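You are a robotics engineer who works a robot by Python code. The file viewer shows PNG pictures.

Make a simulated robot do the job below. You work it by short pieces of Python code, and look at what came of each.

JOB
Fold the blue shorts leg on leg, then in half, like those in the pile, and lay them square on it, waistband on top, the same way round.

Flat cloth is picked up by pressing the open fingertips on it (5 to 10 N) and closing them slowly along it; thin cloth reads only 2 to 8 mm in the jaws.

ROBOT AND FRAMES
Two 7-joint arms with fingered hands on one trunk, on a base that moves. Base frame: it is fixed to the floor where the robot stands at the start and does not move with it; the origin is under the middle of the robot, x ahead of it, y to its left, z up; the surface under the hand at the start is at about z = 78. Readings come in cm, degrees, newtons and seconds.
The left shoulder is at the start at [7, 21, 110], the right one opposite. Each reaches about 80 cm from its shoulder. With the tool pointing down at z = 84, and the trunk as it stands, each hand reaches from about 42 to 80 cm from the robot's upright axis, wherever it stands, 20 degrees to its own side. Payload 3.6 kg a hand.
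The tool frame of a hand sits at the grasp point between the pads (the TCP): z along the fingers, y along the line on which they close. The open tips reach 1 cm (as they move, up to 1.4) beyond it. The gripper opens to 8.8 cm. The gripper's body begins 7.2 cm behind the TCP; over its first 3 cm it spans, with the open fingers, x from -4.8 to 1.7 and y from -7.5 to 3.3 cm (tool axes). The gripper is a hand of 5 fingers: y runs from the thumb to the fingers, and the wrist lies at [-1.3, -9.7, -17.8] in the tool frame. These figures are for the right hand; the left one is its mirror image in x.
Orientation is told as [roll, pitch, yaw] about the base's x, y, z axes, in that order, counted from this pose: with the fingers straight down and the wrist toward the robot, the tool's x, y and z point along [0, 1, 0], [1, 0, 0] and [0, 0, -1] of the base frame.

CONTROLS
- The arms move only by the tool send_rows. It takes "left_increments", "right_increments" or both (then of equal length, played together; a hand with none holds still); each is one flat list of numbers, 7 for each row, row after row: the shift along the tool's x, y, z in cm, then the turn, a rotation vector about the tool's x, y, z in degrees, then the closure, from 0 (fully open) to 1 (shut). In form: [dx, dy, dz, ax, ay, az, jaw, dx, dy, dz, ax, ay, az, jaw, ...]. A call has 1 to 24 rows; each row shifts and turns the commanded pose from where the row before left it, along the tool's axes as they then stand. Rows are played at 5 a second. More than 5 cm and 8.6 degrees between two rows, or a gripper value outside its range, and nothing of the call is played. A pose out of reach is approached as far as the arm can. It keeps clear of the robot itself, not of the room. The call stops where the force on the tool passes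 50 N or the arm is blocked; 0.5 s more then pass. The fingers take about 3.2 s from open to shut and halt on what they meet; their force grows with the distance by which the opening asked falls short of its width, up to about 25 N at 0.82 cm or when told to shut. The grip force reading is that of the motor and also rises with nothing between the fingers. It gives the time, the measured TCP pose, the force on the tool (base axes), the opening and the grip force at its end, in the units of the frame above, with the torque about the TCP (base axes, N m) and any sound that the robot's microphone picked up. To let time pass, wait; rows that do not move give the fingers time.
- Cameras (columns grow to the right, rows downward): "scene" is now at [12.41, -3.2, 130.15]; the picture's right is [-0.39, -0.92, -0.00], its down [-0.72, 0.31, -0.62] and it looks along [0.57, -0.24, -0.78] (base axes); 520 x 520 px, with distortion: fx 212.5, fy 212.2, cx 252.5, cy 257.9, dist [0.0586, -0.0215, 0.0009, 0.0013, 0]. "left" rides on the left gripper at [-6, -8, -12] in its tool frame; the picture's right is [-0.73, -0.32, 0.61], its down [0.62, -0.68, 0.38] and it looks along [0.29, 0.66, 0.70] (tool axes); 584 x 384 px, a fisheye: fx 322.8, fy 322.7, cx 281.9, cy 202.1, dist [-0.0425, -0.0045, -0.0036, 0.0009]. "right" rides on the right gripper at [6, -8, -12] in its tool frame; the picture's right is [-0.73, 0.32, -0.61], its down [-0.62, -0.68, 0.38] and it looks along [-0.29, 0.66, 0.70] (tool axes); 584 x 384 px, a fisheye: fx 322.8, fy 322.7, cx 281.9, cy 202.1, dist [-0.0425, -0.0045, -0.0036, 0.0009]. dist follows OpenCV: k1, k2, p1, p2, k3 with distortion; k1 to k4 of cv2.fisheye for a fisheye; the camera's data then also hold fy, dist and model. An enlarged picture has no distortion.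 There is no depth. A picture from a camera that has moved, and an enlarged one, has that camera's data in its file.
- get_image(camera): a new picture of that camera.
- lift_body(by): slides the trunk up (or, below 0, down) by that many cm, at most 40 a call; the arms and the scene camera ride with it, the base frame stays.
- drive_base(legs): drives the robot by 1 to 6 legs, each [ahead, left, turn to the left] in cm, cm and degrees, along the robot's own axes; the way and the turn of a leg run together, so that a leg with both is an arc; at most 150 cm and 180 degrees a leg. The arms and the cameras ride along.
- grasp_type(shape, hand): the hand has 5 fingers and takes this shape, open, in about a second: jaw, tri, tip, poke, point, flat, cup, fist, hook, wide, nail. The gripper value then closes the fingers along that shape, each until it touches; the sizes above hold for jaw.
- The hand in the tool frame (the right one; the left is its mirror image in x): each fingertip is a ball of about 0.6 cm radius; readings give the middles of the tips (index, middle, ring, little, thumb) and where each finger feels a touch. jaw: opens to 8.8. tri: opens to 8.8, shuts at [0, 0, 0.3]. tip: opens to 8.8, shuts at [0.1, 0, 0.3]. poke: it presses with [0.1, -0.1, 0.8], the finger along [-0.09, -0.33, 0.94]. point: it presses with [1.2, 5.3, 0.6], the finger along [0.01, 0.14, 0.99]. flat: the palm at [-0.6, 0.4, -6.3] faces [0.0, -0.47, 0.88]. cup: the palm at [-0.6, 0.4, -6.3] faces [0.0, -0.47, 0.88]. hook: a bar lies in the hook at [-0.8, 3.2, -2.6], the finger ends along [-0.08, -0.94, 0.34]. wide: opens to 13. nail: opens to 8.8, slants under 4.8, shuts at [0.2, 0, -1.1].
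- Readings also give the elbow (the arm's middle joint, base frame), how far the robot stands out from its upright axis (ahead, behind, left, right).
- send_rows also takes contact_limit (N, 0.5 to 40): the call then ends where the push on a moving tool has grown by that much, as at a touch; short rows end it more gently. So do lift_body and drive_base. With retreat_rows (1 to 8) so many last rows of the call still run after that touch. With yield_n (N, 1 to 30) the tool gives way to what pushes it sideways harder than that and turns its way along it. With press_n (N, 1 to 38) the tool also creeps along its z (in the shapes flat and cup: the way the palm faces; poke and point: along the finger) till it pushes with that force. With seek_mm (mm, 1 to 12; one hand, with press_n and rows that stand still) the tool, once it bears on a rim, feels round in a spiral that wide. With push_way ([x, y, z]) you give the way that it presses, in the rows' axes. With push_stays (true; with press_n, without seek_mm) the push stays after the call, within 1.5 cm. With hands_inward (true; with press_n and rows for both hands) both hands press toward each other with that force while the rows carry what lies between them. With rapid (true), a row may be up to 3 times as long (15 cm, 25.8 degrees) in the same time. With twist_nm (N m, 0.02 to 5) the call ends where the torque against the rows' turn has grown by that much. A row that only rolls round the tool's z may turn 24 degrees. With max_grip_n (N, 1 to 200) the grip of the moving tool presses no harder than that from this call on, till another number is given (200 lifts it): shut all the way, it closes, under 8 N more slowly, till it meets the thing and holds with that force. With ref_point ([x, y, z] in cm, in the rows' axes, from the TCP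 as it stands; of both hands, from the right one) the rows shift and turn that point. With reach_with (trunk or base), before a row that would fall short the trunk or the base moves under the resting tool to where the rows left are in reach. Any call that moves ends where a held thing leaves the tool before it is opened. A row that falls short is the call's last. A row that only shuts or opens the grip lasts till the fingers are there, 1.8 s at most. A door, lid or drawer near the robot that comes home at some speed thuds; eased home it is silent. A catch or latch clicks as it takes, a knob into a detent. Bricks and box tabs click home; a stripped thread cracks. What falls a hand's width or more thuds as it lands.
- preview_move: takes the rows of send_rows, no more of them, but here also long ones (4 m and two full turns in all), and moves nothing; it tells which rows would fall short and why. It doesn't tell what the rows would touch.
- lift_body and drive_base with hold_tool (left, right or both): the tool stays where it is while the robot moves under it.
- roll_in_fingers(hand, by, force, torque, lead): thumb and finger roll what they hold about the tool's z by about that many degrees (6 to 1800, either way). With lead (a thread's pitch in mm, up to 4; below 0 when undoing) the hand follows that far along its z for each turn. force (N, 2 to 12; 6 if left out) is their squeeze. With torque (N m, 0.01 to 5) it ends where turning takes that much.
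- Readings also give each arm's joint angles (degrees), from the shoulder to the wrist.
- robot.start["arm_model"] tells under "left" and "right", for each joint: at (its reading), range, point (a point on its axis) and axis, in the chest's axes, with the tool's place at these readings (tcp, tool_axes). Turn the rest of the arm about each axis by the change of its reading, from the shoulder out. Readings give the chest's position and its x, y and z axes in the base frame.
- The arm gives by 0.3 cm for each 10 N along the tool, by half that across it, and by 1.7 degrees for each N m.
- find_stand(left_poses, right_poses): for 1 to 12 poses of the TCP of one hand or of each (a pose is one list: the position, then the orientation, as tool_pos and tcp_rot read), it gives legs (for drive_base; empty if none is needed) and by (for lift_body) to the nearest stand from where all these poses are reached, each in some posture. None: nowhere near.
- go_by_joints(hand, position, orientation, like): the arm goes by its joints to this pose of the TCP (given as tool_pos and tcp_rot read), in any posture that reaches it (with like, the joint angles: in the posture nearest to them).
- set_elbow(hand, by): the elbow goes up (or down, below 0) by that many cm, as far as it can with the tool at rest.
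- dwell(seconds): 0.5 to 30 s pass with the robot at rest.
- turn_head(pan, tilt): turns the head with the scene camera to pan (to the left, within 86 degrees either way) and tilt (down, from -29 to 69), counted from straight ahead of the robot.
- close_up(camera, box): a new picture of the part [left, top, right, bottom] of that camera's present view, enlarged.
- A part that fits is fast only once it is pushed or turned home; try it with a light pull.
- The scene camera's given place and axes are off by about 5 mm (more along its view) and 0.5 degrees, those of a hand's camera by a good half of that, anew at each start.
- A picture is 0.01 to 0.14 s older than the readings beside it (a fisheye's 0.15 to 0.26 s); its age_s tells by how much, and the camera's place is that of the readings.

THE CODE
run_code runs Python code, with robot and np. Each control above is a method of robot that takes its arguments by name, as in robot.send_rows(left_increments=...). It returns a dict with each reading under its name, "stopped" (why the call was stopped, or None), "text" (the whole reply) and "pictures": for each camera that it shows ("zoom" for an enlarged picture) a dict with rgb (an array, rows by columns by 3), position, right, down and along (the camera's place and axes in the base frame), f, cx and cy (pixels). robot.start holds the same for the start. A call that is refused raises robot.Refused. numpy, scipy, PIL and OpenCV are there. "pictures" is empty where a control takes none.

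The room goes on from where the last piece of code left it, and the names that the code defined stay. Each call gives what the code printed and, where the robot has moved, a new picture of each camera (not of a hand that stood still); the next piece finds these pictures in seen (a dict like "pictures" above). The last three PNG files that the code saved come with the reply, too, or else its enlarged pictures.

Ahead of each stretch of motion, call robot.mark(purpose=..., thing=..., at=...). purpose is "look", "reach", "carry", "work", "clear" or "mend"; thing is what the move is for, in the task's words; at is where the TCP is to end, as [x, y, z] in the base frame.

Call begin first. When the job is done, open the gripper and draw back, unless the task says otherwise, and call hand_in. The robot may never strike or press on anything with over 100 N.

Request:
begin()

```text
The code runs in /workdir/runs/start0.
t: 0.0
left_tool_pos: [49.61, 0.08, 107.88]
left_tcp_rot: [0.0, 0.2, 0.2]
left_contact_force: [0.0, 0.0, 0.0]
left_ft_torque: [0.0, 0.0, 0.0]
left_opening: 8.76
left_grasp_force: 0.2
left_shape: jaw
left_fingertips: [[-0.55, 4.91, 0.18], [0.87, 5.0, 0.31], [2.24, 5.0, 0.03], [3.58, 4.74, -1.59], [-0.03, -5.05, 0.04]]
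left_joint angles: [136.5, 18.1, -113.9, 104.4, 94.1, -67.7, 83.7]
left_elbow: [28.5, 28.0, 130.9]
right_tool_pos: [39.66, -41.55, 101.78]
right_tcp_rot: [0.1, 0.1, 0.0]
right_contact_force: [0.0, 0.0, 0.0]
right_ft_torque: [0.0, 0.0, 0.0]
right_opening: 8.76
right_grasp_force: 0.0
right_shape: jaw
right_fingertips: [[0.57, 4.89, 0.13], [-0.95, 5.06, 0.3], [-2.32, 4.97, -0.03], [-3.58, 4.78, -1.58], [0.06, -5.06, 0.09]]
right_joint angles: [33.5, 120.3, -31.2, 124.8, 100.3, -45.8, 22.9]
right_elbow: [1.3, -48.3, 123.2]
trunk travel left (down, up): [-63.6, 30.4]
robot x, y, heading: [0.22, 0.15, 0.1]
stands out: [56.0, 27.0, 34.0, 56.0]
chest position: [0.21, -0.15, 109.97]
chest axes: [[1.0, 0.0, -0.0019], [0.0, 1.0, 0.0014], [0.0019, -0.0014, 1.0]]
head pan, tilt: [-22.9, 51.6]
at 0 s; pictures: scene, right, left
```

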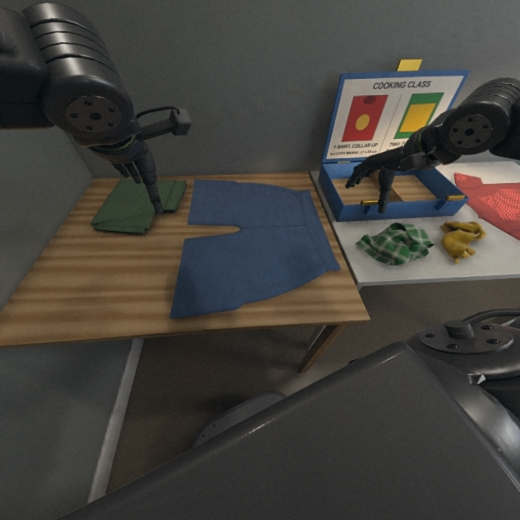

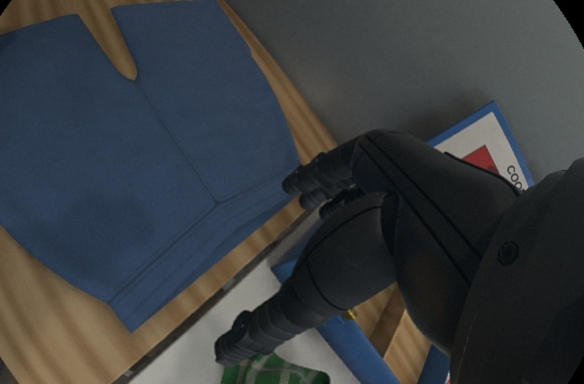

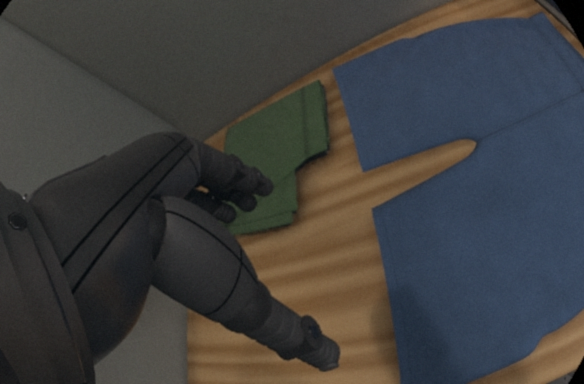

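```python
import pickle, cv2
from PIL import Image
print(robot.start.keys())
P0=robot.start['pictures']
for k,v in P0.items(): print(k,{a:(b if a!='rgb' else b.shape) for a,b in v.items()})
print(robot.start['arm_model'])
z1=robot.close_up(camera='scene',box=[80,160,200,250])
z2=robot.close_up(camera='left',box=[200,60,360,250])
z3=robot.close_up(camera='scene',box=[150,150,370,340])
for z in (z1,z2,z3):
    print({a:(b if a!='rgb' else b.shape) for a,b in z['pictures']['zoom'].items()})
```

```text
dict_keys(['stopped', 'text', 't', 'left_tool_pos', 'left_tcp_rot', 'left_contact_force', 'left_ft_torque', 'left_opening', 'left_grasp_force', 'left_shape', 'left_fingertips', 'left_joint angles', 'left_elbow', 'right_tool_pos', 'right_tcp_rot', 'right_contact_force', 'right_ft_torque', 'right_opening', 'right_grasp_force', 'right_shape', 'right_fingertips', 'right_joint angles', 'right_elbow', 'trunk travel left (down, up)', 'robot x, y, heading', 'stands out', 'chest position', 'chest axes', 'head pan, tilt', 'pictures', 'arm_model'])
scene {'position': array([ 12.41,  -3.2 , 130.15]), 'right': array([-3.888e-01, -9.213e-01, -5.000e-04]), 'down': array([-0.7229,  0.3055, -0.6197]), 'along': array([ 0.5711, -0.2406, -0.7848]), 'f': 212.5, 'cx': 252.5, 'cy': 257.9, 'fy': 212.2, 'dist': array([ 0.0586, -0.0215,  0.0009,  0.0013,  0.    ]), 'model': 'radial', 'age_s': 0.023, 'rgb': (520, 520, 3)}
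right {'position': array([ 31.68, -35.66, 113.77]), 'right': array([ 0.3243, -0.7274,  0.6048]), 'down': array([-0.6817, -0.6229, -0.3837]), 'along': array([ 0.6558, -0.2879, -0.6979]), 'f': 322.8, 'cx': 281.9, 'cy': 202.1, 'fy': 322.7, 'dist': array([-0.0425, -0.0045, -0.0036,  0.0009]), 'model': 'fisheye', 'age_s': 0.208, 'rgb': (384, 584, 3)}
left {'position': array([ 41.74,  -5.94, 119.92]), 'right': array([-0.3228, -0.7268, -0.6063]), 'down': array([-0.6852,  0.6214, -0.38  ]), 'along': array([ 0.6529,  0.2927, -0.6986]), 'f': 322.8, 'cx': 281.9, 'cy': 202.1, 'fy': 322.7, 'dist': array([-0.0425, -0.0045, -0.0036,  0.0009]), 'model': 'fisheye', 'age_s': 0.175, 'rgb': (384, 584, 3)}
{'left': {'at': [136.51, 18.06, -113.88, 104.36, 94.14, -67.67, 83.74], 'range': [[-66.0, 170.0], [-23.0, 147.0], [-147.0, 147.0], [2.0, 144.0], [-164.0, 164.0], [-81.0, 81.0], [-172.0, 172.0]], 'point': [[6.8, 14.39, 0.01], [6.8, 21.18, 0.0], [12.81, 24.04, 6.35], [28.25, 28.19, 20.98], [33.35, 19.87, 20.64], [39.52, 1.66, 15.88], [42.83, 1.66, 11.49]], 'axis': [[0.0, -1.0, 0.0014], [-0.7267, 0.0009, 0.6869], [-0.6531, -0.3109, -0.6905], [0.5784, 0.3838, -0.7198], [-0.3116, 0.9194, 0.2399], [-0.7937, -0.1131, -0.5976], [-0.6016, 0.0009, 0.7988]], 'slides': [False, False, False, False, False, False, False], 'tcp': [49.21, 0.37, -1.9], 'tool_axes': [[-0.0027, 1.0, -0.0032], [1.0, 0.0027, -0.0003], [-0.0003, -0.0032, -1.0]]}, 'right': {'at': [33.51, 120.27, -31.24, 124.82, 100.26, -45.8, 22.92], 'range': [[-66.0, 170.0], [-23.0, 147.0], [-147.0, 147.0], [2.0, 144.0], [-164.0, 164.0], [-81.0, 81.0], [-172.0, 172.0]], 'point': [[6.8, -14.08, 0.05], [6.8, -20.88, 0.06], [4.23, -28.82, 3.93], [1.03, -48.12, 13.26], [10.79, -48.02, 12.97], [29.55, -42.51, 9.85], [32.87, -42.51, 5.46]], 'axis': [[0.0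, -1.0, 0.0014], [-0.8327, -0.0008, -0.5537], [-0.2791, -0.8631, 0.4209], [0.0229, 0.4322, 0.9015], [0.9474, 0.2784, -0.1576], [0.3099, -0.921, 0.2361], [0.6035, -0.0013, -0.7973]], 'slides': [False, False, False, False, False, False, False], 'tcp': [39.28, -41.27, -7.92], 'tool_axes': [[0.0006, 1.0, -0.0012], [1.0, -0.0006, 0.0022], [0.0022, -0.0012, -1.0]]}}
{'position': array([ 12.41,  -3.2 , 130.15]), 'right': array([-3.888e-01, -9.213e-01, -5.000e-04]), 'down': array([-0.7229,  0.3055, -0.6197]), 'along': array([ 0.5711, -0.2406, -0.7848]), 'f': 949.1, 'cx': 751.6, 'cy': 493.7, 'age_s': 0.023, 'rgb': (520, 520, 3)}
{'position': array([ 41.74,  -5.94, 119.92]), 'right': array([-0.3228, -0.7268, -0.6063]), 'down': array([-0.6852,  0.6214, -0.38  ]), 'along': array([ 0.6529,  0.2927, -0.6986]), 'f': 909.0, 'cx': 298.1, 'cy': 444.5, 'age_s': 0.175, 'rgb': (584, 584, 3)}
{'position': array([ 12.41,  -3.2 , 130.15]), 'right': array([-3.888e-01, -9.213e-01, -5.000e-04]), 'down': array([-0.7229,  0.3055, -0.6197]), 'along': array([ 0.5711, -0.2406, -0.7848]), 'f': 509.4, 'cx': 243.0, 'cy': 290.2, 'age_s': 0.023, 'rgb': (520, 520, 3)}
at 0 s; pictures: 002_zoom.png, 003_zoom.png, 004_zoom.png
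```

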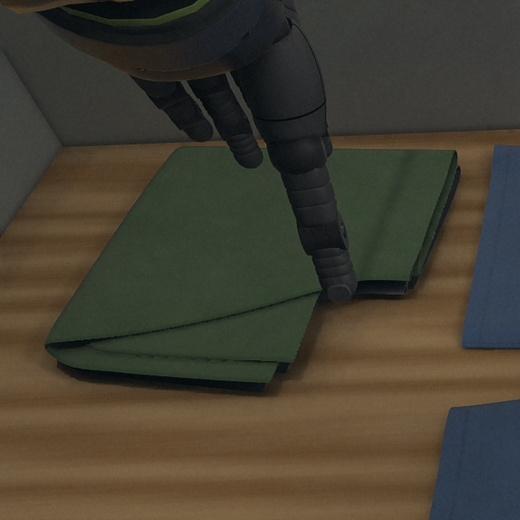

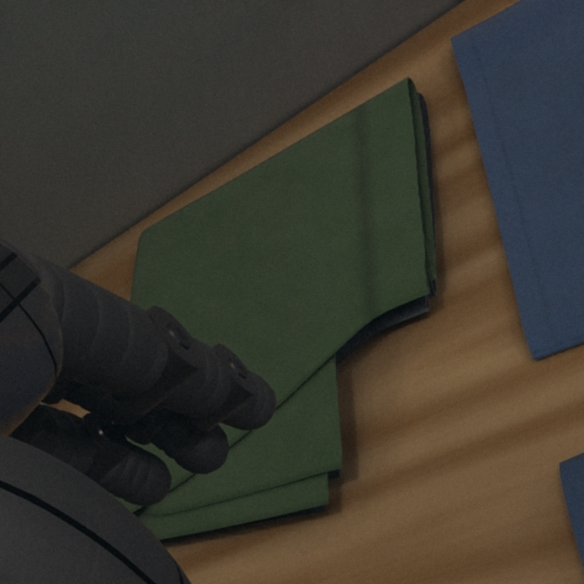

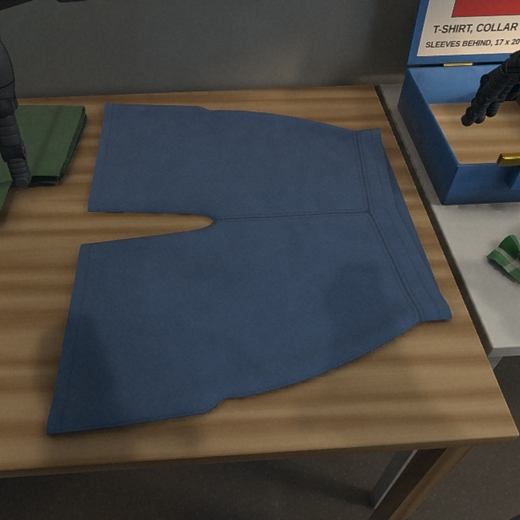

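```python
def proj(c,P):
    P=np.asarray(P,float); d=P-c['position']
    x=d@c['right']; y=d@c['down']; z=d@c['along']
    m=c.get('model')
    fy=c.get('fy',c['f'])
    if m=='fisheye':
        r=np.hypot(x,y); th=np.arctan2(r,z); k=c['dist']
        td=th*(1+k[0]*th**2+k[1]*th**4+k[2]*th**6+k[3]*th**8)
        s=td/np.maximum(r,1e-9); u=x*s; v=y*s
    else:
        z=np.maximum(z,1e-6);u=x/z; v=y/z
        if m=='radial':
            k1,k2,p1,p2,k3=c['dist']; r2=u*u+v*v; g=1+k1*r2+k2*r2*r2+k3*r2**3
            u,v=u*g+2*p1*u*v+p2*(r2+2*u*u), v*g+p1*(r2+2*v*v)+2*p2*u*v
    return np.stack([c['f']*u+c['cx'],fy*v+c['cy']],-1)
def ray(c,uv):
    m=c.get('model'); K=np.array([[c['f'],0,c['cx']],[0,c.get('fy',c['f']),c['cy']],[0,0,1]])
    p=np.array([[uv]],float)
    if m=='fisheye': q=cv2.fisheye.undistortPoints(p,K,np.array(c['dist'],float))[0,0]
    elif m=='radial': q=cv2.undistortPoints(p,K,np.array(c['dist'],float))[0,0]
    else: q=np.array([(uv[0]-c['cx'])/c['f'],(uv[1]-c['cy'])/c['f']])
    d=q[0]*c['right']+q[1]*c['down']+c['along']; return d/np.linalg.norm(d)
def hit(c,uv,z=78.):
    d=ray(c,uv); return c['position']+d*(z-c['position'][2])/d[2]
def tri(obs):
    A=np.zeros((3,3));b=np.zeros(3)
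    for c,uv in obs:
        d=ray(c,uv);M=np.eye(3)-np.outer(d,d);A+=M;b+=M@c['position']
    p=np.linalg.solve(A,b)
    return p,[float(np.linalg.norm(np.cross(p-c['position'],ray(c,uv)))) for c,uv in obs]
def ortho(c,z=78.,xr=(20,100),yr=(-50,50),s=10,grid=True,gain=1.5):
    xs=np.arange(xr[1],xr[0],-1/s); ys=np.arange(yr[1],yr[0],-1/s)
    X,Y=np.meshgrid(xs,ys,indexing='ij')
    uv=proj(c,np.stack([X,Y,np.full_like(X,z)],-1)).astype(np.float32)
    im=cv2.remap(np.ascontiguousarray(c['rgb']),uv[...,0],uv[...,1],cv2.INTER_CUBIC)
    im=np.clip(im.astype(float)*gain,0,255).astype(np.uint8)
    if grid:
        ov=im.copy()
        for x in range(int(np.ceil(xr[0]/5))*5,int(xr[1])+1,5):
            r=int(round((xr[1]-x)*s)); cv2.line(ov,(0,r),(im.shape[1],r),(255,255,255),1)
        for y in range(int(np.ceil(yr[0]/5))*5,int(yr[1])+1,5):
            q=int(round((yr[1]-y)*s)); cv2.line(ov,(q,0),(q,im.shape[0]),(255,255,255),1)
        im=cv2.addWeighted(im,0.82,ov,0.18,0)
        for x in range(int(np.ceil(xr[0]/5))*5,int(xr[1])+1,5):
            cv2.putText(im,str(x),(2,int((xr[1]-x)*s)+4),0,0.4,(255,255,0),1)
        for y in range(int(np.ceil(yr[0]/5))*5,int(yr[1])+1,5):
            cv2.putText(im,str(y),(int((yr[1]-y)*s)-8,12),0,0.4,(255,255,0),1)
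    return im
def save(im,n): Image.fromarray(im).save(n)
for k in P0: save(ortho(P0[k]),f'o_{k}.png')
Z1=z1['pictures']['zoom'];Z2=z2['pictures']['zoom'];Z3=z3['pictures']['zoom']
print(tri([(Z3,(213,222)),(P0['left'],(476,144)),(P0['right'],(135,79))]))
print(tri([(Z3,(89,211)),(P0['left'],(363,171)),(P0['right'],(112,8))]))
print(tri([(Z3,(80,244)),(P0['left'],(372,209)),(P0['right'],(78,14))]))
print(tri([(Z3,(452,318)),(P0['right'],(131,332))]))
print(tri([(Z1,(456,150)),(Z2,(409,78))]))
print(tri([(Z1,(494,145)),(Z2,(452,39))]))
print(tri([(Z1,(464,347)),(Z2,(535,359))]))
print(tri([(Z1,(293,362)),(Z2,(340,470))]))
print(tri([(Z1,(412,280)),(Z2,(428,294))]))
```

```text
(array([ 64.33139736, -20.14694479,  78.05245716]), [0.4582762448922607, 0.10721357786247736, 0.36518140253546266])
(array([73.88488415, -3.78667188, 78.17756846]), [0.6608631350588169, 0.3188547696225914, 0.35357760309406994])
(array([67.29129323, -1.27329596, 78.17460857]), [0.39993131436567314, 0.23095464466550145, 0.21966070412900646])
(array([ 36.01479905, -41.05385109,  78.54772697]), [0.1723909951134862, 0.1723909951134847])
(array([105.58323996,  -9.37813253,  75.4559704 ]), [0.10198502862823257, 0.10198502862823407])
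(array([107.61037163, -13.68157253,  73.87873299]), [0.09619295496416463, 0.09619295496416307])
(array([75.84888146, -3.70364711, 75.62926929]), [0.1867000235826203, 0.18670002358261684])
(array([75.95468103,  9.08931848, 78.80213055]), [0.4026022382252042, 0.40260223822520935])
(array([83.71802067, -1.23367413, 77.62796305]), [0.34156161558808285, 0.3415616155880868])
at 0 s; pictures: o_scene.png, o_right.png, o_left.png
```

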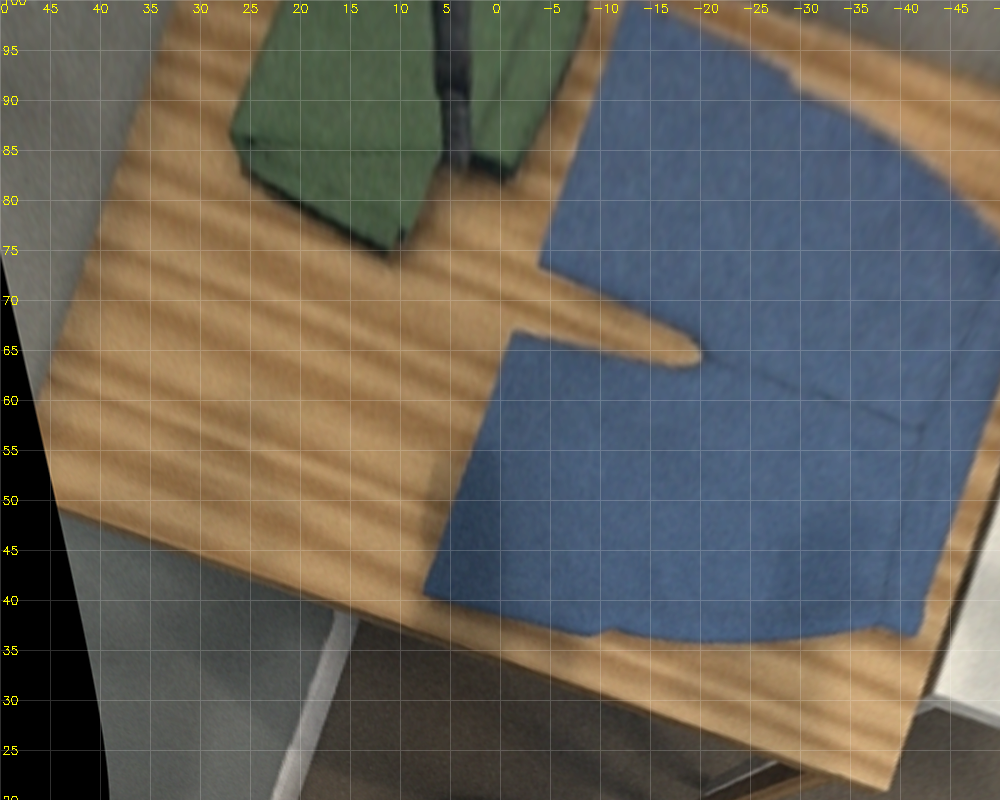

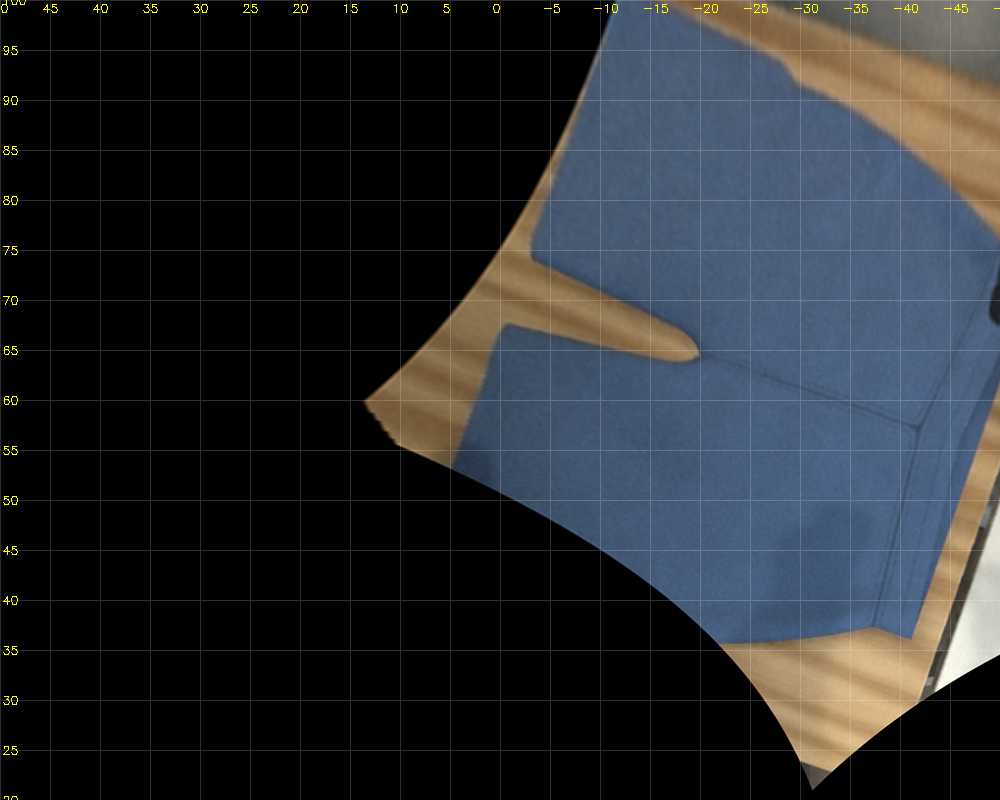

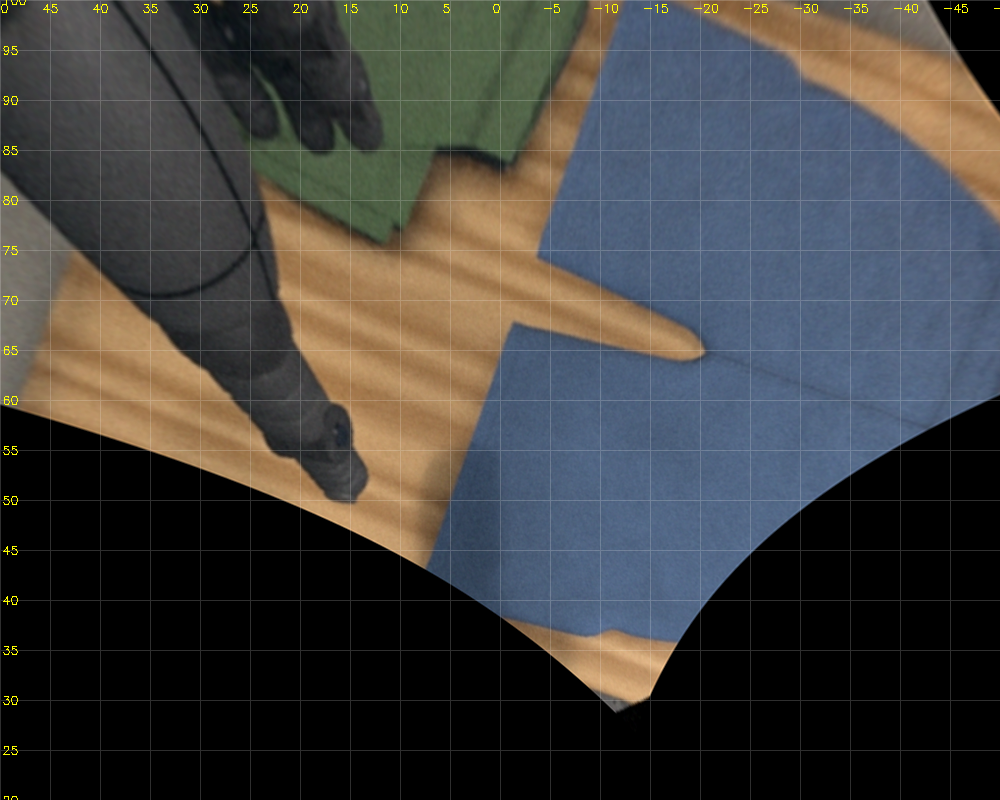

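```python
TH=np.radians(-18.8)
U=np.array([np.cos(TH),np.sin(TH),0]);V=np.array([-np.sin(TH),np.cos(TH),0]);W=np.array([0,0,1.])
RT=np.stack([U,V,W],1)
def T2B(p): return np.asarray(p,float)@RT.T
def B2T(p): return np.asarray(p,float)@RT
def orthoT(c,z=78.,xr=(25,110),yr=(-40,65),s=10,grid=True,gain=1.5):
    c2=dict(c)
    for k in('position','right','down','along'): c2[k]=B2T(c[k])
    return ortho(c2,z,xr,yr,s,grid,gain)
save(orthoT(P0['scene']),'a.png')
save(orthoT(Z1,z=80,xr=(65,110),yr=(15,65),s=18,gain=2),'b.png')
save(orthoT(Z2,z=80,xr=(65,110),yr=(15,65),s=18,gain=2),'c.png')
```

```text
at 0 s; pictures: a.png, b.png, c.png
```

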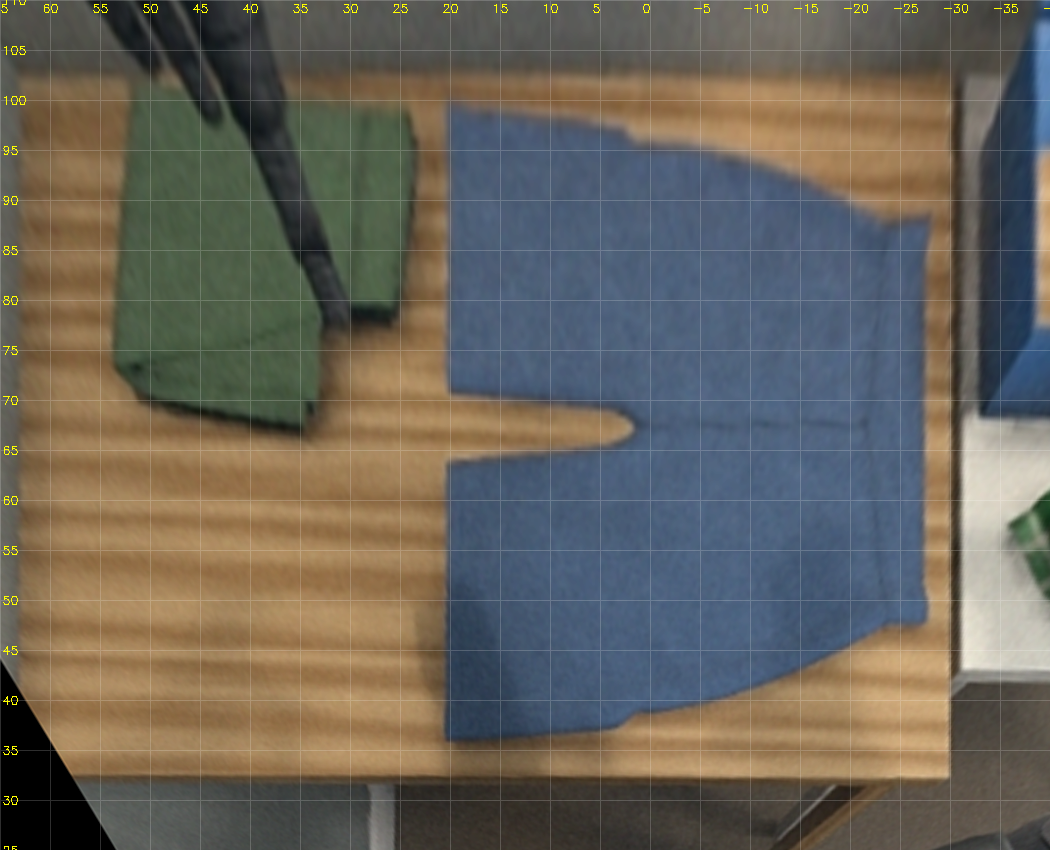

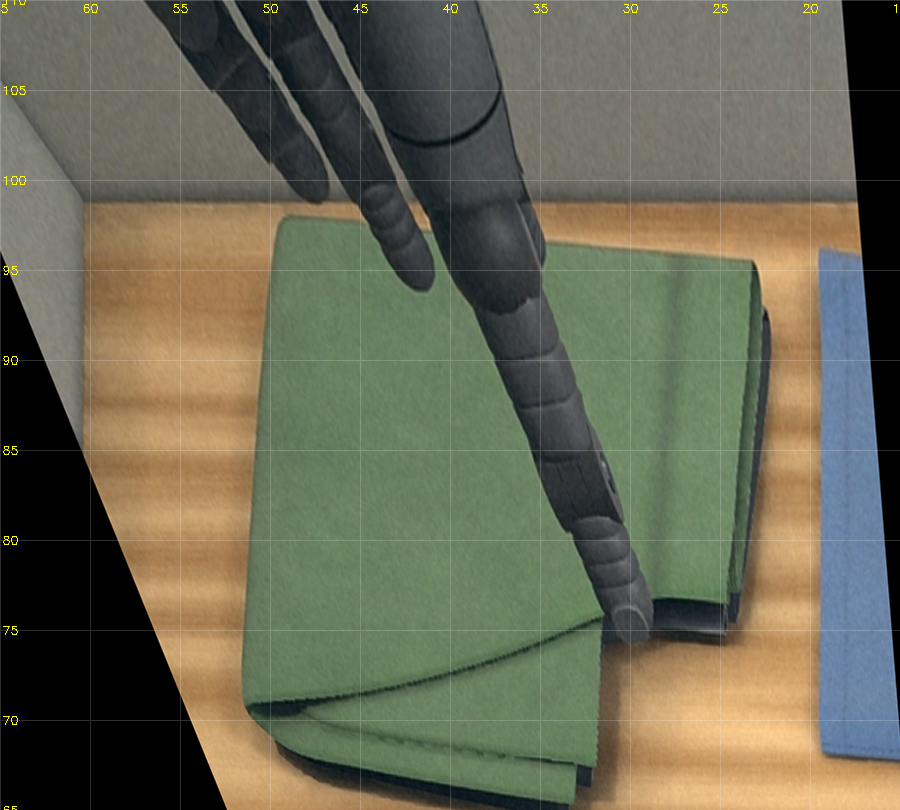

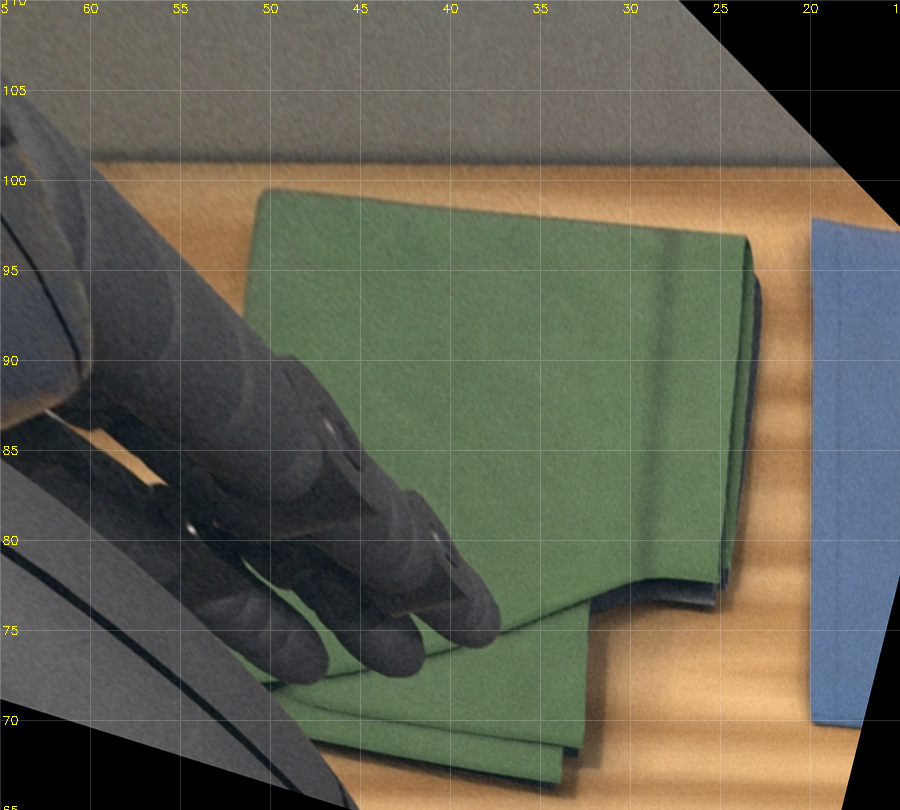

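```python
from scipy.spatial.transform import Rotation as Rot
R0=np.array([[0,1,0],[1,0,0],[0,0,-1.]]).T
def rpy2R(r): return Rot.from_euler('xyz',r,degrees=True).as_matrix()@R0
def R2rpy(R): return Rot.from_matrix(R@R0.T).as_euler('xyz',degrees=True)
def RTab(yaw=0,pitch=0,roll=0):
    # yaw in table axes; pitch>0 leans the fingers forward; roll about the closing line
    return RT@Rot.from_euler('z',yaw,degrees=True).as_matrix()@Rot.from_euler('y',-pitch,degrees=True).as_matrix()@Rot.from_euler('x',roll,degrees=True).as_matrix()@R0
def pose(p,R): return [float(a) for a in list(T2B(p))+list(R2rpy(R))]
for u in (85,90,93,95,97,100,105,110,120):
    try:
        r=robot.find_stand(left_poses=[pose([u,16,79],RTab())],right_poses=[pose([u-11,-24,79],RTab())])
        print(u,r['text'])
        if r.get('legs'):
            print({k:v for k,v in r.items() if k not in('text','pictures')})
    except Exception as e: print(u,e)
```

```text
85 legs: [[30.0, 0.0, 0.0], [0.0, 0.0, -15.0]]
by: 0.0
{'stopped': None, 'legs': [[30.0, 0.0, 0.0], [0.0, 0.0, -15.0]], 'by': 0.0}
90 legs: [[37.5, 0.0, 0.0], [0.0, 0.0, -15.0]]
by: 0.0
{'stopped': None, 'legs': [[37.5, 0.0, 0.0], [0.0, 0.0, -15.0]], 'by': 0.0}
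93 legs: [[37.5, 0.0, 0.0], [0.0, 0.0, -15.0]]
by: 0.0
{'stopped': None, 'legs': [[37.5, 0.0, 0.0], [0.0, 0.0, -15.0]], 'by': 0.0}
95 legs: [[37.5, 0.0, 0.0], [0.0, 0.0, -15.0]]
by: -10.0
{'stopped': None, 'legs': [[37.5, 0.0, 0.0], [0.0, 0.0, -15.0]], 'by': -10.0}
97 legs: [[37.5, 0.0, 0.0], [0.0, 0.0, -15.0]]
by: -10.0
{'stopped': None, 'legs': [[37.5, 0.0, 0.0], [0.0, 0.0, -15.0]], 'by': -10.0}
100 legs: [[37.5, 0.0, 0.0], [0.0, 0.0, -15.0]]
by: -10.0
{'stopped': None, 'legs': [[37.5, 0.0, 0.0], [0.0, 0.0, -15.0]], 'by': -10.0}
105 legs: [[37.5, 0.0, 0.0], [0.0, 0.0, -15.0]]
by: -10.0
{'stopped': None, 'legs': [[37.5, 0.0, 0.0], [0.0, 0.0, -15.0]], 'by': -10.0}
110 legs: None
by: None
120 legs: None
by: None
at 0 s; pictures: scene
```

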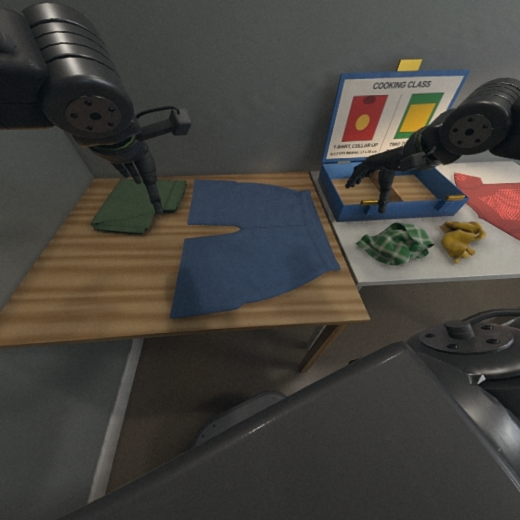

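```python
def fs(**k):
    try: return robot.find_stand(**k)['text'].replace('\n',' ')
    except Exception as e: return str(e)
for x in (100,110,115,120,130,150,180): print('ahead',x,fs(left_poses=[[x,20,95,0,0,0]]))
for y in (-100,-110,-120,-130,-150,-180): print('right',y,fs(right_poses=[[0,y,95,0,0,-90]]))
for x in (-100,-120,-150): print('back',x,fs(right_poses=[[x,0,95,0,0,180]]))
for y in (80,100,120): print('left',y,fs(left_poses=[[0,y,95,0,0,90]]))
st=robot.start
def cur(h,s=None):
    s=s or st
    return np.array(s[h+'_tool_pos'],float),rpy2R(s[h+'_tcp_rot'])
def row(p0,R0_,p1,R1_,j):
    return list(R0_.T@(p1-p0))+list(Rot.from_matrix(R0_.T@R1_).as_rotvec(degrees=True))+[j]
p,R=cur('right')
for x in (30,20,15,10,5,0,-5,-10):
    R1=rpy2R([0,0,90])
    q=np.array([x,-25,76.]); q2=np.array([x,0,76.])
    r=robot.preview_move(right_increments=row(p,R,q,R1,0)+row(q,R1,q2,R1,0))
    print(x,r['text'])
```

```text
ahead 100 legs: [[37.5, 15.0, 0.0]] by: 0.0
ahead 110 legs: [[37.5, 7.5, 0.0], [0.0, 0.0, -30.0]] by: 0.0
ahead 115 legs: [[37.5, 7.5, 0.0], [0.0, 0.0, -30.0]] by: 0.0
ahead 120 legs: [[37.5, 7.5, 0.0], [0.0, 0.0, -30.0]] by: 0.0
ahead 130 legs: None by: None
ahead 150 legs: None by: None
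ahead 180 legs: None by: None
right -100 legs: [[-7.5, -22.5, 0.0]] by: 0.0
right -110 legs: [[-7.5, -37.5, 0.0]] by: 0.0
right -120 legs: [[-7.5, -45.0, 0.0]] by: 0.0
right -130 legs: [[-7.5, -52.5, 0.0]] by: 0.0
right -150 legs: [[0.0, -75.0, 0.0]] by: 0.0
right -180 legs: [[-15.0, -105.0, 0.0]] by: 0.0
back -100 legs: [[-52.5, 15.0, 0.0]] by: 0.0
back -120 legs: [[-67.5, 7.5, 0.0], [0.0, 0.0, -15.0]] by: 0.0
back -150 legs: [[-75.0, -7.5, 0.0], [0.0, 0.0, -90.0]] by: 0.0
left 80 legs: [[0.0, 7.5, 0.0]] by: 0.0
left 100 legs: [[0.0, 22.5, 0.0]] by: 0.0
left 120 legs: [[-30.0, 45.0, 0.0]] by: 0.0
30 every row is in reach
right fingertips at the last pose, as now bent (base frame): [[29.5, 5.0, 75.8], [30.9, 5.1, 75.7], [32.3, 5.1, 76.0], [33.5, 4.9, 77.6], [29.9, -4.9, 75.9]]
20 right hand would fall short: row 2 (row 2: joint 4 at its end (1 is at the shoulder); short by 22.2 cm and 0.0 degrees; another posture of the arm reaches the last pose; with reach_with the robot looks for a place from which the rows are in reach)
right fingertips at the last pose, as now bent (base frame): [[19.5, 5.0, 75.8], [20.9, 5.1, 75.7], [22.3, 5.1, 76.0], [23.5, 4.9, 77.6], [19.9, -4.9, 75.9]]
15 right hand would fall short: row 1, 2 (row 1: joint 4 at its end (1 is at the shoulder); short by 15.6 cm and 36.0 degrees; the last pose is in reach with the trunk moved by 5.0 cm; with reach_with the robot looks for a place from which the rows are in reach)
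right fingertips at the last pose, as now bent (base frame): [[14.5, 5.0, 75.8], [15.9, 5.1, 75.7], [17.3, 5.1, 76.0], [18.5, 4.9, 77.6], [14.9, -4.9, 75.9]]
10 right hand would fall short: row 1, 2 (row 1: joint 4 at its end (1 is at the shoulder); short by 23.4 cm and 49.0 degrees; the last pose is in reach with the trunk moved by 5.0 cm; with reach_with the robot looks for a place from which the rows are in reach)
right fingertips at the last pose, as now bent (base frame): [[9.5, 5.0, 75.8], [10.9, 5.1, 75.7], [12.3, 5.1, 76.0], [13.5, 4.9, 77.6], [9.9, -4.9, 75.9]]
5 right hand would fall short: row 1, 2 (row 1: joint 4 at its end (1 is at the shoulder); short by 29.0 cm and 56.0 degrees; the last pose is in reach with the trunk moved by 5.0 cm; with reach_with the robot looks for a place from which the rows are in reach)
right fingertips at the last pose, as now bent (base frame): [[4.5, 5.0, 75.8], [5.9, 5.1, 75.7], [7.3, 5.1, 76.0], [8.5, 4.9, 77.6], [4.9, -4.9, 75.9]]
0 right hand would fall short: row 1, 2 (row 1: joint 4 at its end (1 is at the shoulder); short by 33.8 cm and 60.0 degrees; no clear posture reaches the last pose from here; it does with the base 0.0 cm ahead and 10.0 to the left and the trunk moved by 15.0; it does with the tool turned by [30.0, 0.0, 0.0] degrees about the base axes; with reach_with the robot looks for a place from which the rows are in reach)
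right fingertips at the last pose, as now bent (base frame): [[-0.5, 5.0, 75.8], [0.9, 5.1, 75.7], [2.3, 5.1, 76.0], [3.5, 4.9, 77.6], [-0.1, -4.9, 75.9]]
-5 right hand would fall short: row 1, 2 (row 1: joint 4 at its end (1 is at the shoulder); short by 38.3 cm and 63.0 degrees; no clear posture reaches the last pose from here; it does with the base -7.1 cm ahead and 7.1 to the left and the trunk moved by 15.0; with reach_with the robot looks for a place from which the rows are in reach)
right fingertips at the last pose, as now bent (base frame): [[-5.5, 5.0, 75.8], [-4.1, 5.1, 75.7], [-2.7, 5.1, 76.0], [-1.5, 4.9, 77.6], [-5.1, -4.9, 75.9]]
-10 right hand would fall short: row 1, 2 (row 1: joint 4 at its end (1 is at the shoulder); short by 42.7 cm and 65.0 degrees; no clear posture reaches the last pose from here; it does with the base -7.1 cm ahead and 7.1 to the left and the trunk moved by 15.0; with reach_with the robot looks for a place from which the rows are in reach)
right fingertips at the last pose, as now bent (base frame): [[-10.5, 5.0, 75.8], [-9.1, 5.1, 75.7], [-7.7, 5.1, 76.0], [-6.5, 4.9, 77.6], [-10.1, -4.9, 75.9]]
at 0 s; pictures: scene
```

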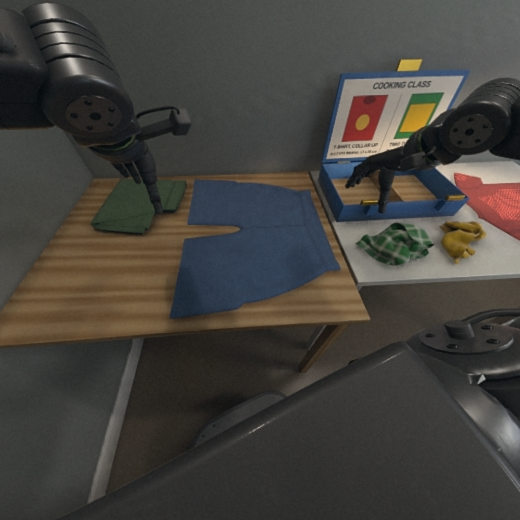

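```python
def Rz(a): return Rot.from_euler('z',a,degrees=True).as_matrix()
def standT(s=None):
    s=s or st
    x,y,h=s['robot x, y, heading']; p=B2T([x,y,0]); return np.array([p[0],p[1],h+18.8])
def asif(p,R,S,dz=0):
    # pose (table point p, base-frame rotation R) seen from planned stand S -> same arm pose at the present stand
    C=standT(); Q=Rz(C[2]-S[2])
    q=Q@(np.array(p,float)-[S[0],S[1],dz])+[C[0],C[1],0]
    return T2B(q),Q@R
def prev(h,lst):
    p,R=cur(h); rows=[]
    for q,R1 in lst:
        rows+=row(p,R,q,R1,0); p,R=q,R1
    t=robot.preview_move(**{h+'_increments':rows})['text']
    return t.split('\n')[0][:330]
print(standT())
for ub in (24,27,30):
    S=(ub,4,0)
    print(ub,prev('left',[asif([96,16,84],RTab(),S),asif([96,16,79],RTab(),S)]))
    print(ub,prev('right',[asif([85,-24,84],RTab(),S),asif([85,-24,79],RTab(),S)]))
S=(27,4,0)
for xr in (45,40,36,32,28):
  for pit in (0,25):
    print(xr,pit,prev('left',[asif([96,16,79],RTab(),S),asif([80,16,98],RTab(),S),asif([27+xr,16,81],RTab(0,pit),S)]))
for k in (-10,-20,-30,-40,-50):
    print(k,fs(left_poses=[pose([100,k+21,85],RTab())],right_poses=[pose([100,k-21,85],RTab())]))
z1=robot.close_up(camera='right',box=[90,270,170,350])
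z2=robot.close_up(camera='left',box=[320,20,440,110])
z3=robot.close_up(camera='left',box=[200,160,320,250])
```

```text
[ 0.15992298  0.21289584 18.9       ]
24 every row is in reach
24 every row is in reach
27 every row is in reach
27 every row is in reach
30 every row is in reach
30 every row is in reach
45 0 every row is in reach
45 25 left hand would fall short: row 3 (row 3: joint 3, 6 at its end (1 is at the shoulder); short by 1.8 cm and 3.0 degrees; another posture of the arm reaches the last pose; with reach_with the robot looks for a place from which the rows are in reach)
40 0 every row is in reach
40 25 left hand would fall short: row 3 (row 3: joint 3, 4, 6 at its end (1 is at the shoulder); short by 4.4 cm and 7.0 degrees; another posture of the arm reaches the last pose; with reach_with the robot looks for a place from which the rows are in reach)
36 0 left hand would fall short: row 3 (row 3: joint 4 at its end (1 is at the shoulder); short by 1.3 cm and 0.0 degrees; the last pose is in reach with the trunk moved by 5.0 cm; with reach_with the robot looks for a place from which the rows are in reach)
36 25 left hand would fall short: row 3 (row 3: joint 4, 6 at its end (1 is at the shoulder); short by 9.1 cm and 9.0 degrees; the last pose is in reach with the trunk moved by 5.0 cm; with reach_with the robot looks for a place from which the rows are in reach)
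32 0 left hand would fall short: row 3 (row 3: joint 4 at its end (1 is at the shoulder); short by 8.7 cm and 0.0 degrees; the last pose is in reach with the trunk moved by 10.0 cm; with reach_with the robot looks for a place from which the rows are in reach)
32 25 left hand would fall short: row 3 (row 3: joint 4 at its end (1 is at the shoulder); short by 13.6 cm and 12.0 degrees; the last pose is in reach with the trunk moved by 5.0 cm; with reach_with the robot looks for a place from which the rows are in reach)
28 0 left hand would fall short: row 3 (row 3: joint 4 at its end (1 is at the shoulder); short by 13.6 cm and 0.0 degrees; the last pose is in reach with the trunk moved by 10.0 cm; with reach_with the robot looks for a place from which the rows are in reach)
28 25 left hand would fall short: row 3 (row 3: joint 4 at its end (1 is at the shoulder); short by 17.4 cm and 15.0 degrees; the last pose is in reach with the trunk moved by 10.0 cm; with reach_with the robot looks for a place from which the rows are in reach)
-10 legs: [[37.5, 0.0, 0.0], [0.0, 0.0, -15.0]] by: -10.0
-20 legs: None by: None
-30 legs: None by: None
-40 legs: [[15.0, -75.0, 0.0], [0.0, 0.0, -15.0]] by: 0.0
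-50 legs: [[15.0, -75.0, 0.0], [0.0, 0.0, -15.0]] by: 0.0
at 0 s; pictures: scene, 064_zoom.png, 065_zoom.png, 066_zoom.png
```

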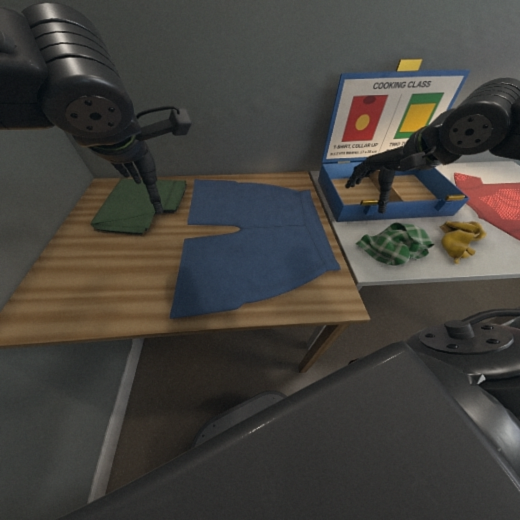

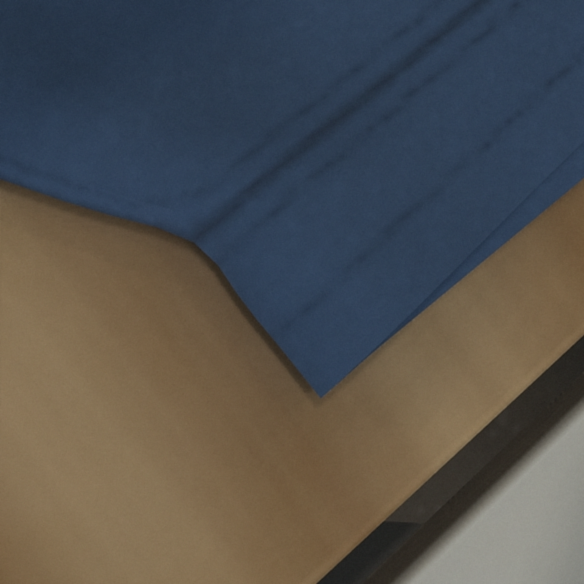

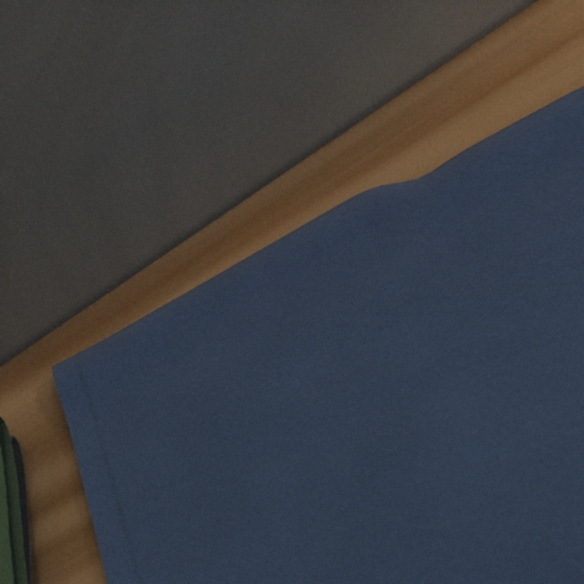

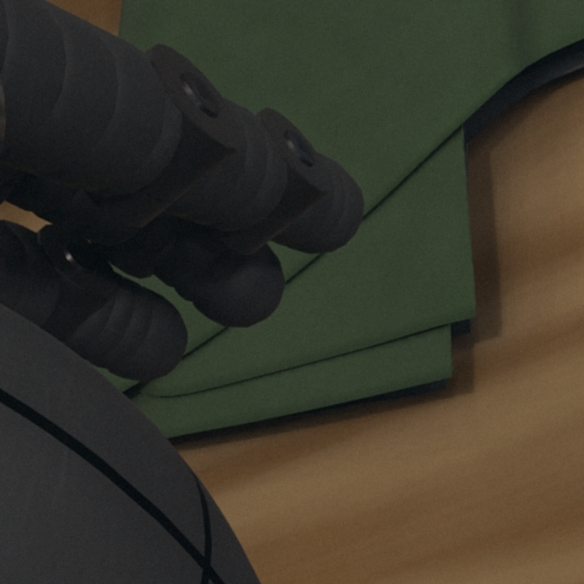

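```python
S0=P0['scene']
print('leg foot',B2T(hit(S0,(301,371),0)))
for uv in [(196,441),(207,424),(235,404),(262,393),(283,396)]:
    print(uv,[hit(S0,uv,z).round(1) for z in (15,25,35)])
print('baseboard',[B2T(hit(S0,uv,0)).round(1) for uv in [(142,340),(120,430),(104,495)]])
print('table left',[B2T(hit(S0,uv,78)).round(1) for uv in [(94,178),(50,245),(3,312)]])
z1=robot.close_up(camera='scene',box=[170,300,380,470])
```

```text
leg foot [ 35.39562471 -26.89498049   0.        ]
(196, 441) [array([18.4, 19.1, 15. ]), array([17.9, 17.2, 25. ]), array([17.4, 15.2, 35. ])]
(207, 424) [array([21.8, 13.7, 15. ]), array([21. , 12.2, 25. ]), array([20.2, 10.7, 35. ])]
(235, 404) [array([23.6,  0.6, 15. ]), array([22.6,  0.3, 25. ]), array([21.6, -0.1, 35. ])]
(262, 393) [array([ 22.6, -12.1,  15. ]), array([ 21.7, -11.3,  25. ]), array([ 20.8, -10.5,  35. ])]
(283, 396) [array([ 18. , -20.3,  15. ]), array([ 17.5, -18.8,  25. ]), array([ 17. , -17.3,  35. ])]
baseboard [array([58.4, 63.1,  0. ]), array([17.8, 62.7,  0. ]), array([-2.9, 62.9,  0. ])]
table left [array([102.4,  62.9,  78. ]), array([63.8, 62. , 78. ]), array([41.1, 62.3, 78. ])]
at 0 s; pictures: 068_zoom.png
```

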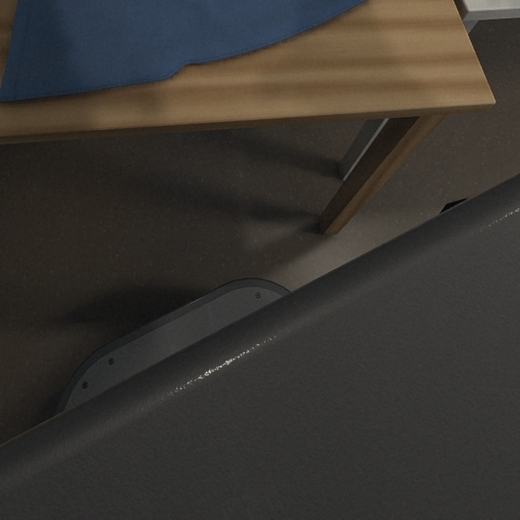

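```python
def show(s):
    print('t',s['t'],'stopped',s['stopped'],'stand',standT(s).round(1),'chest z',s['chest position'][2])
    for h in('left','right'):
        p,R=cur(h,s)
        print(h,'T',B2T(p).round(2),'rpyT',R2rpy(RT.T@R).round(1),'F',s[h+'_contact_force'],'open',s[h+'_opening'],'grip',s[h+'_grasp_force'],'elbowT',B2T(s[h+'_elbow']).round(1),'q',s[h+'_joint angles'])
robot.mark(purpose='reach',thing='far leg of the blue shorts',at=[float(a) for a in T2B([96,16,79])])
st=robot.drive_base(legs=[[25.2,-0.5,-18.9]])
show(st); print(st['text'])
```

```text
t 2.4 stopped None stand [24.9  3.8 -0.1] chest z 109.97
left T [ 74.69   3.41 107.78] rpyT [ 0.1  0.4 -0.1] F [-0.7, 0.4, -0.4] open 8.76 grip 0.2 elbowT [ 53.7  31.5 130.9] q [136.4, 18.0, -113.9, 104.3, 94.2, -67.7, 83.7]
right T [ 64.55 -38.14 101.74] rpyT [ 0.2  0.2 -0.3] F [-0.1, 0.1, 0.0] open 8.76 grip 0.1 elbowT [ 26.1 -44.7 123.1] q [33.4, 120.2, -31.1, 124.7, 100.4, -45.9, 22.9]
t: 2.4
left_tool_pos: [71.8, -20.84, 107.78]
left_tcp_rot: [0.1, 0.4, -18.9]
left_contact_force: [-0.7, 0.4, -0.4]
left_ft_torque: [-0.06, -0.09, -0.02]
left_opening: 8.76
left_grasp_force: 0.2
left_shape: jaw
left_fingertips: [[-0.55, 4.91, 0.18], [0.87, 5.0, 0.31], [2.24, 5.0, 0.03], [3.58, 4.74, -1.59], [-0.03, -5.05, 0.04]]
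left_joint angles: [136.4, 18.0, -113.9, 104.3, 94.2, -67.7, 83.7]
left_elbow: [61.01, 12.5, 130.9]
right_tool_pos: [48.81, -56.91, 101.74]
right_tcp_rot: [0.2, 0.2, -19.1]
right_contact_force: [-0.1, 0.1, 0.0]
right_ft_torque: [-0.02, -0.01, -0.01]
right_opening: 8.76
right_grasp_force: 0.1
right_shape: jaw
right_fingertips: [[0.57, 4.89, 0.13], [-0.95, 5.06, 0.3], [-2.32, 4.97, -0.03], [-3.58, 4.78, -1.58], [0.06, -5.06, 0.09]]
right_joint angles: [33.4, 120.2, -31.1, 124.7, 100.4, -45.9, 22.9]
right_elbow: [10.3, -50.7, 123.1]
trunk travel left (down, up): [-63.6, 30.4]
robot x, y, heading: [24.77, -4.4, -18.9]
stands out: [56.0, 27.0, 34.0, 56.0]
chest position: [25.06, -4.9, 109.97]
chest axes: [[0.945, -0.3271, -0.0027], [0.3271, 0.945, 0.0016], [0.002, -0.0024, 1.0]]
head pan, tilt: [-22.9, 51.6]
at 2 s; pictures: scene, right, left
```

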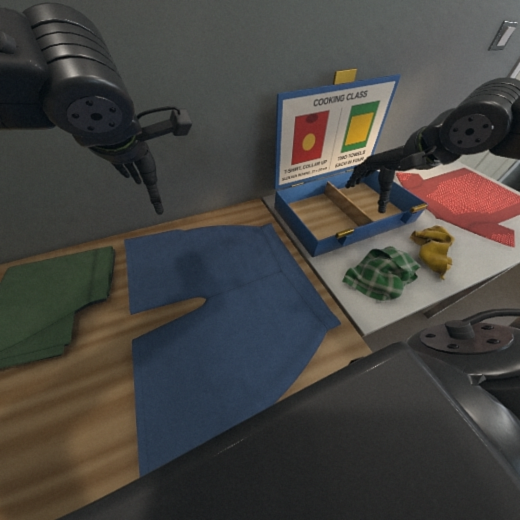

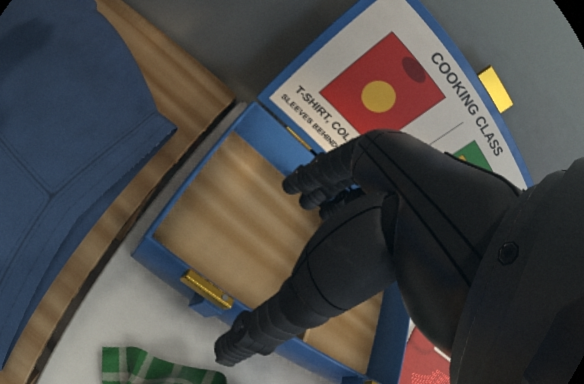

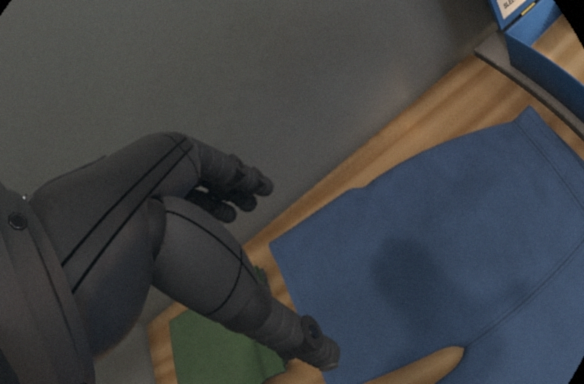

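```python
P1=dict(seen)
ZA=robot.close_up(camera='scene',box=[0,225,150,375])['pictures']['zoom']
ZB=robot.close_up(camera='scene',box=[110,190,350,430])['pictures']['zoom']
save(orthoT(ZB,z=78.2,xr=(45,110),yr=(-40,30),s=14),'a.png')
save(orthoT(P1['left'],z=78.2,xr=(45,110),yr=(-40,30),s=14),'b.png')
save(np.clip(ZA['rgb']*2.0,0,255).astype(np.uint8),'c.png')
for nm,obs in {'hemfar':[(P1['scene'],(125,239)),(P1['left'],(270,243)),(P0['left'],(333,69)),(P0['scene'],(195,180))],
 'waistfar':[(P1['scene'],(270,224)),(P1['left'],(530,106)),(P1['right'],(177,128)),(P0['left'],(541,13))],
 'tablecorner':[(P1['scene'],(260,197)),(P1['left'],(474,52)),(P1['right'],(236,102))],
 'crotch':[(P1['scene'],(206,299)),(P1['left'],(465,349)),(P0['left'],(476,144)),(P0['right'],(135,79))]}.items():
    p,e=tri(obs); print(nm,B2T(p).round(2),np.round(e,2))
```

```text
hemfar [100.4   20.31  77.4 ] [0.37 0.29 0.48 0.35]
waistfar [ 86.48 -27.45  79.3 ] [0.6  0.35 0.1  0.21]
tablecorner [102.8  -31.24  77.54] [0.41 0.47 0.71]
crotch [67.31  1.5  78.4 ] [0.35 0.15 0.19 0.23]
at 2 s; pictures: a.png, b.png, c.png
```

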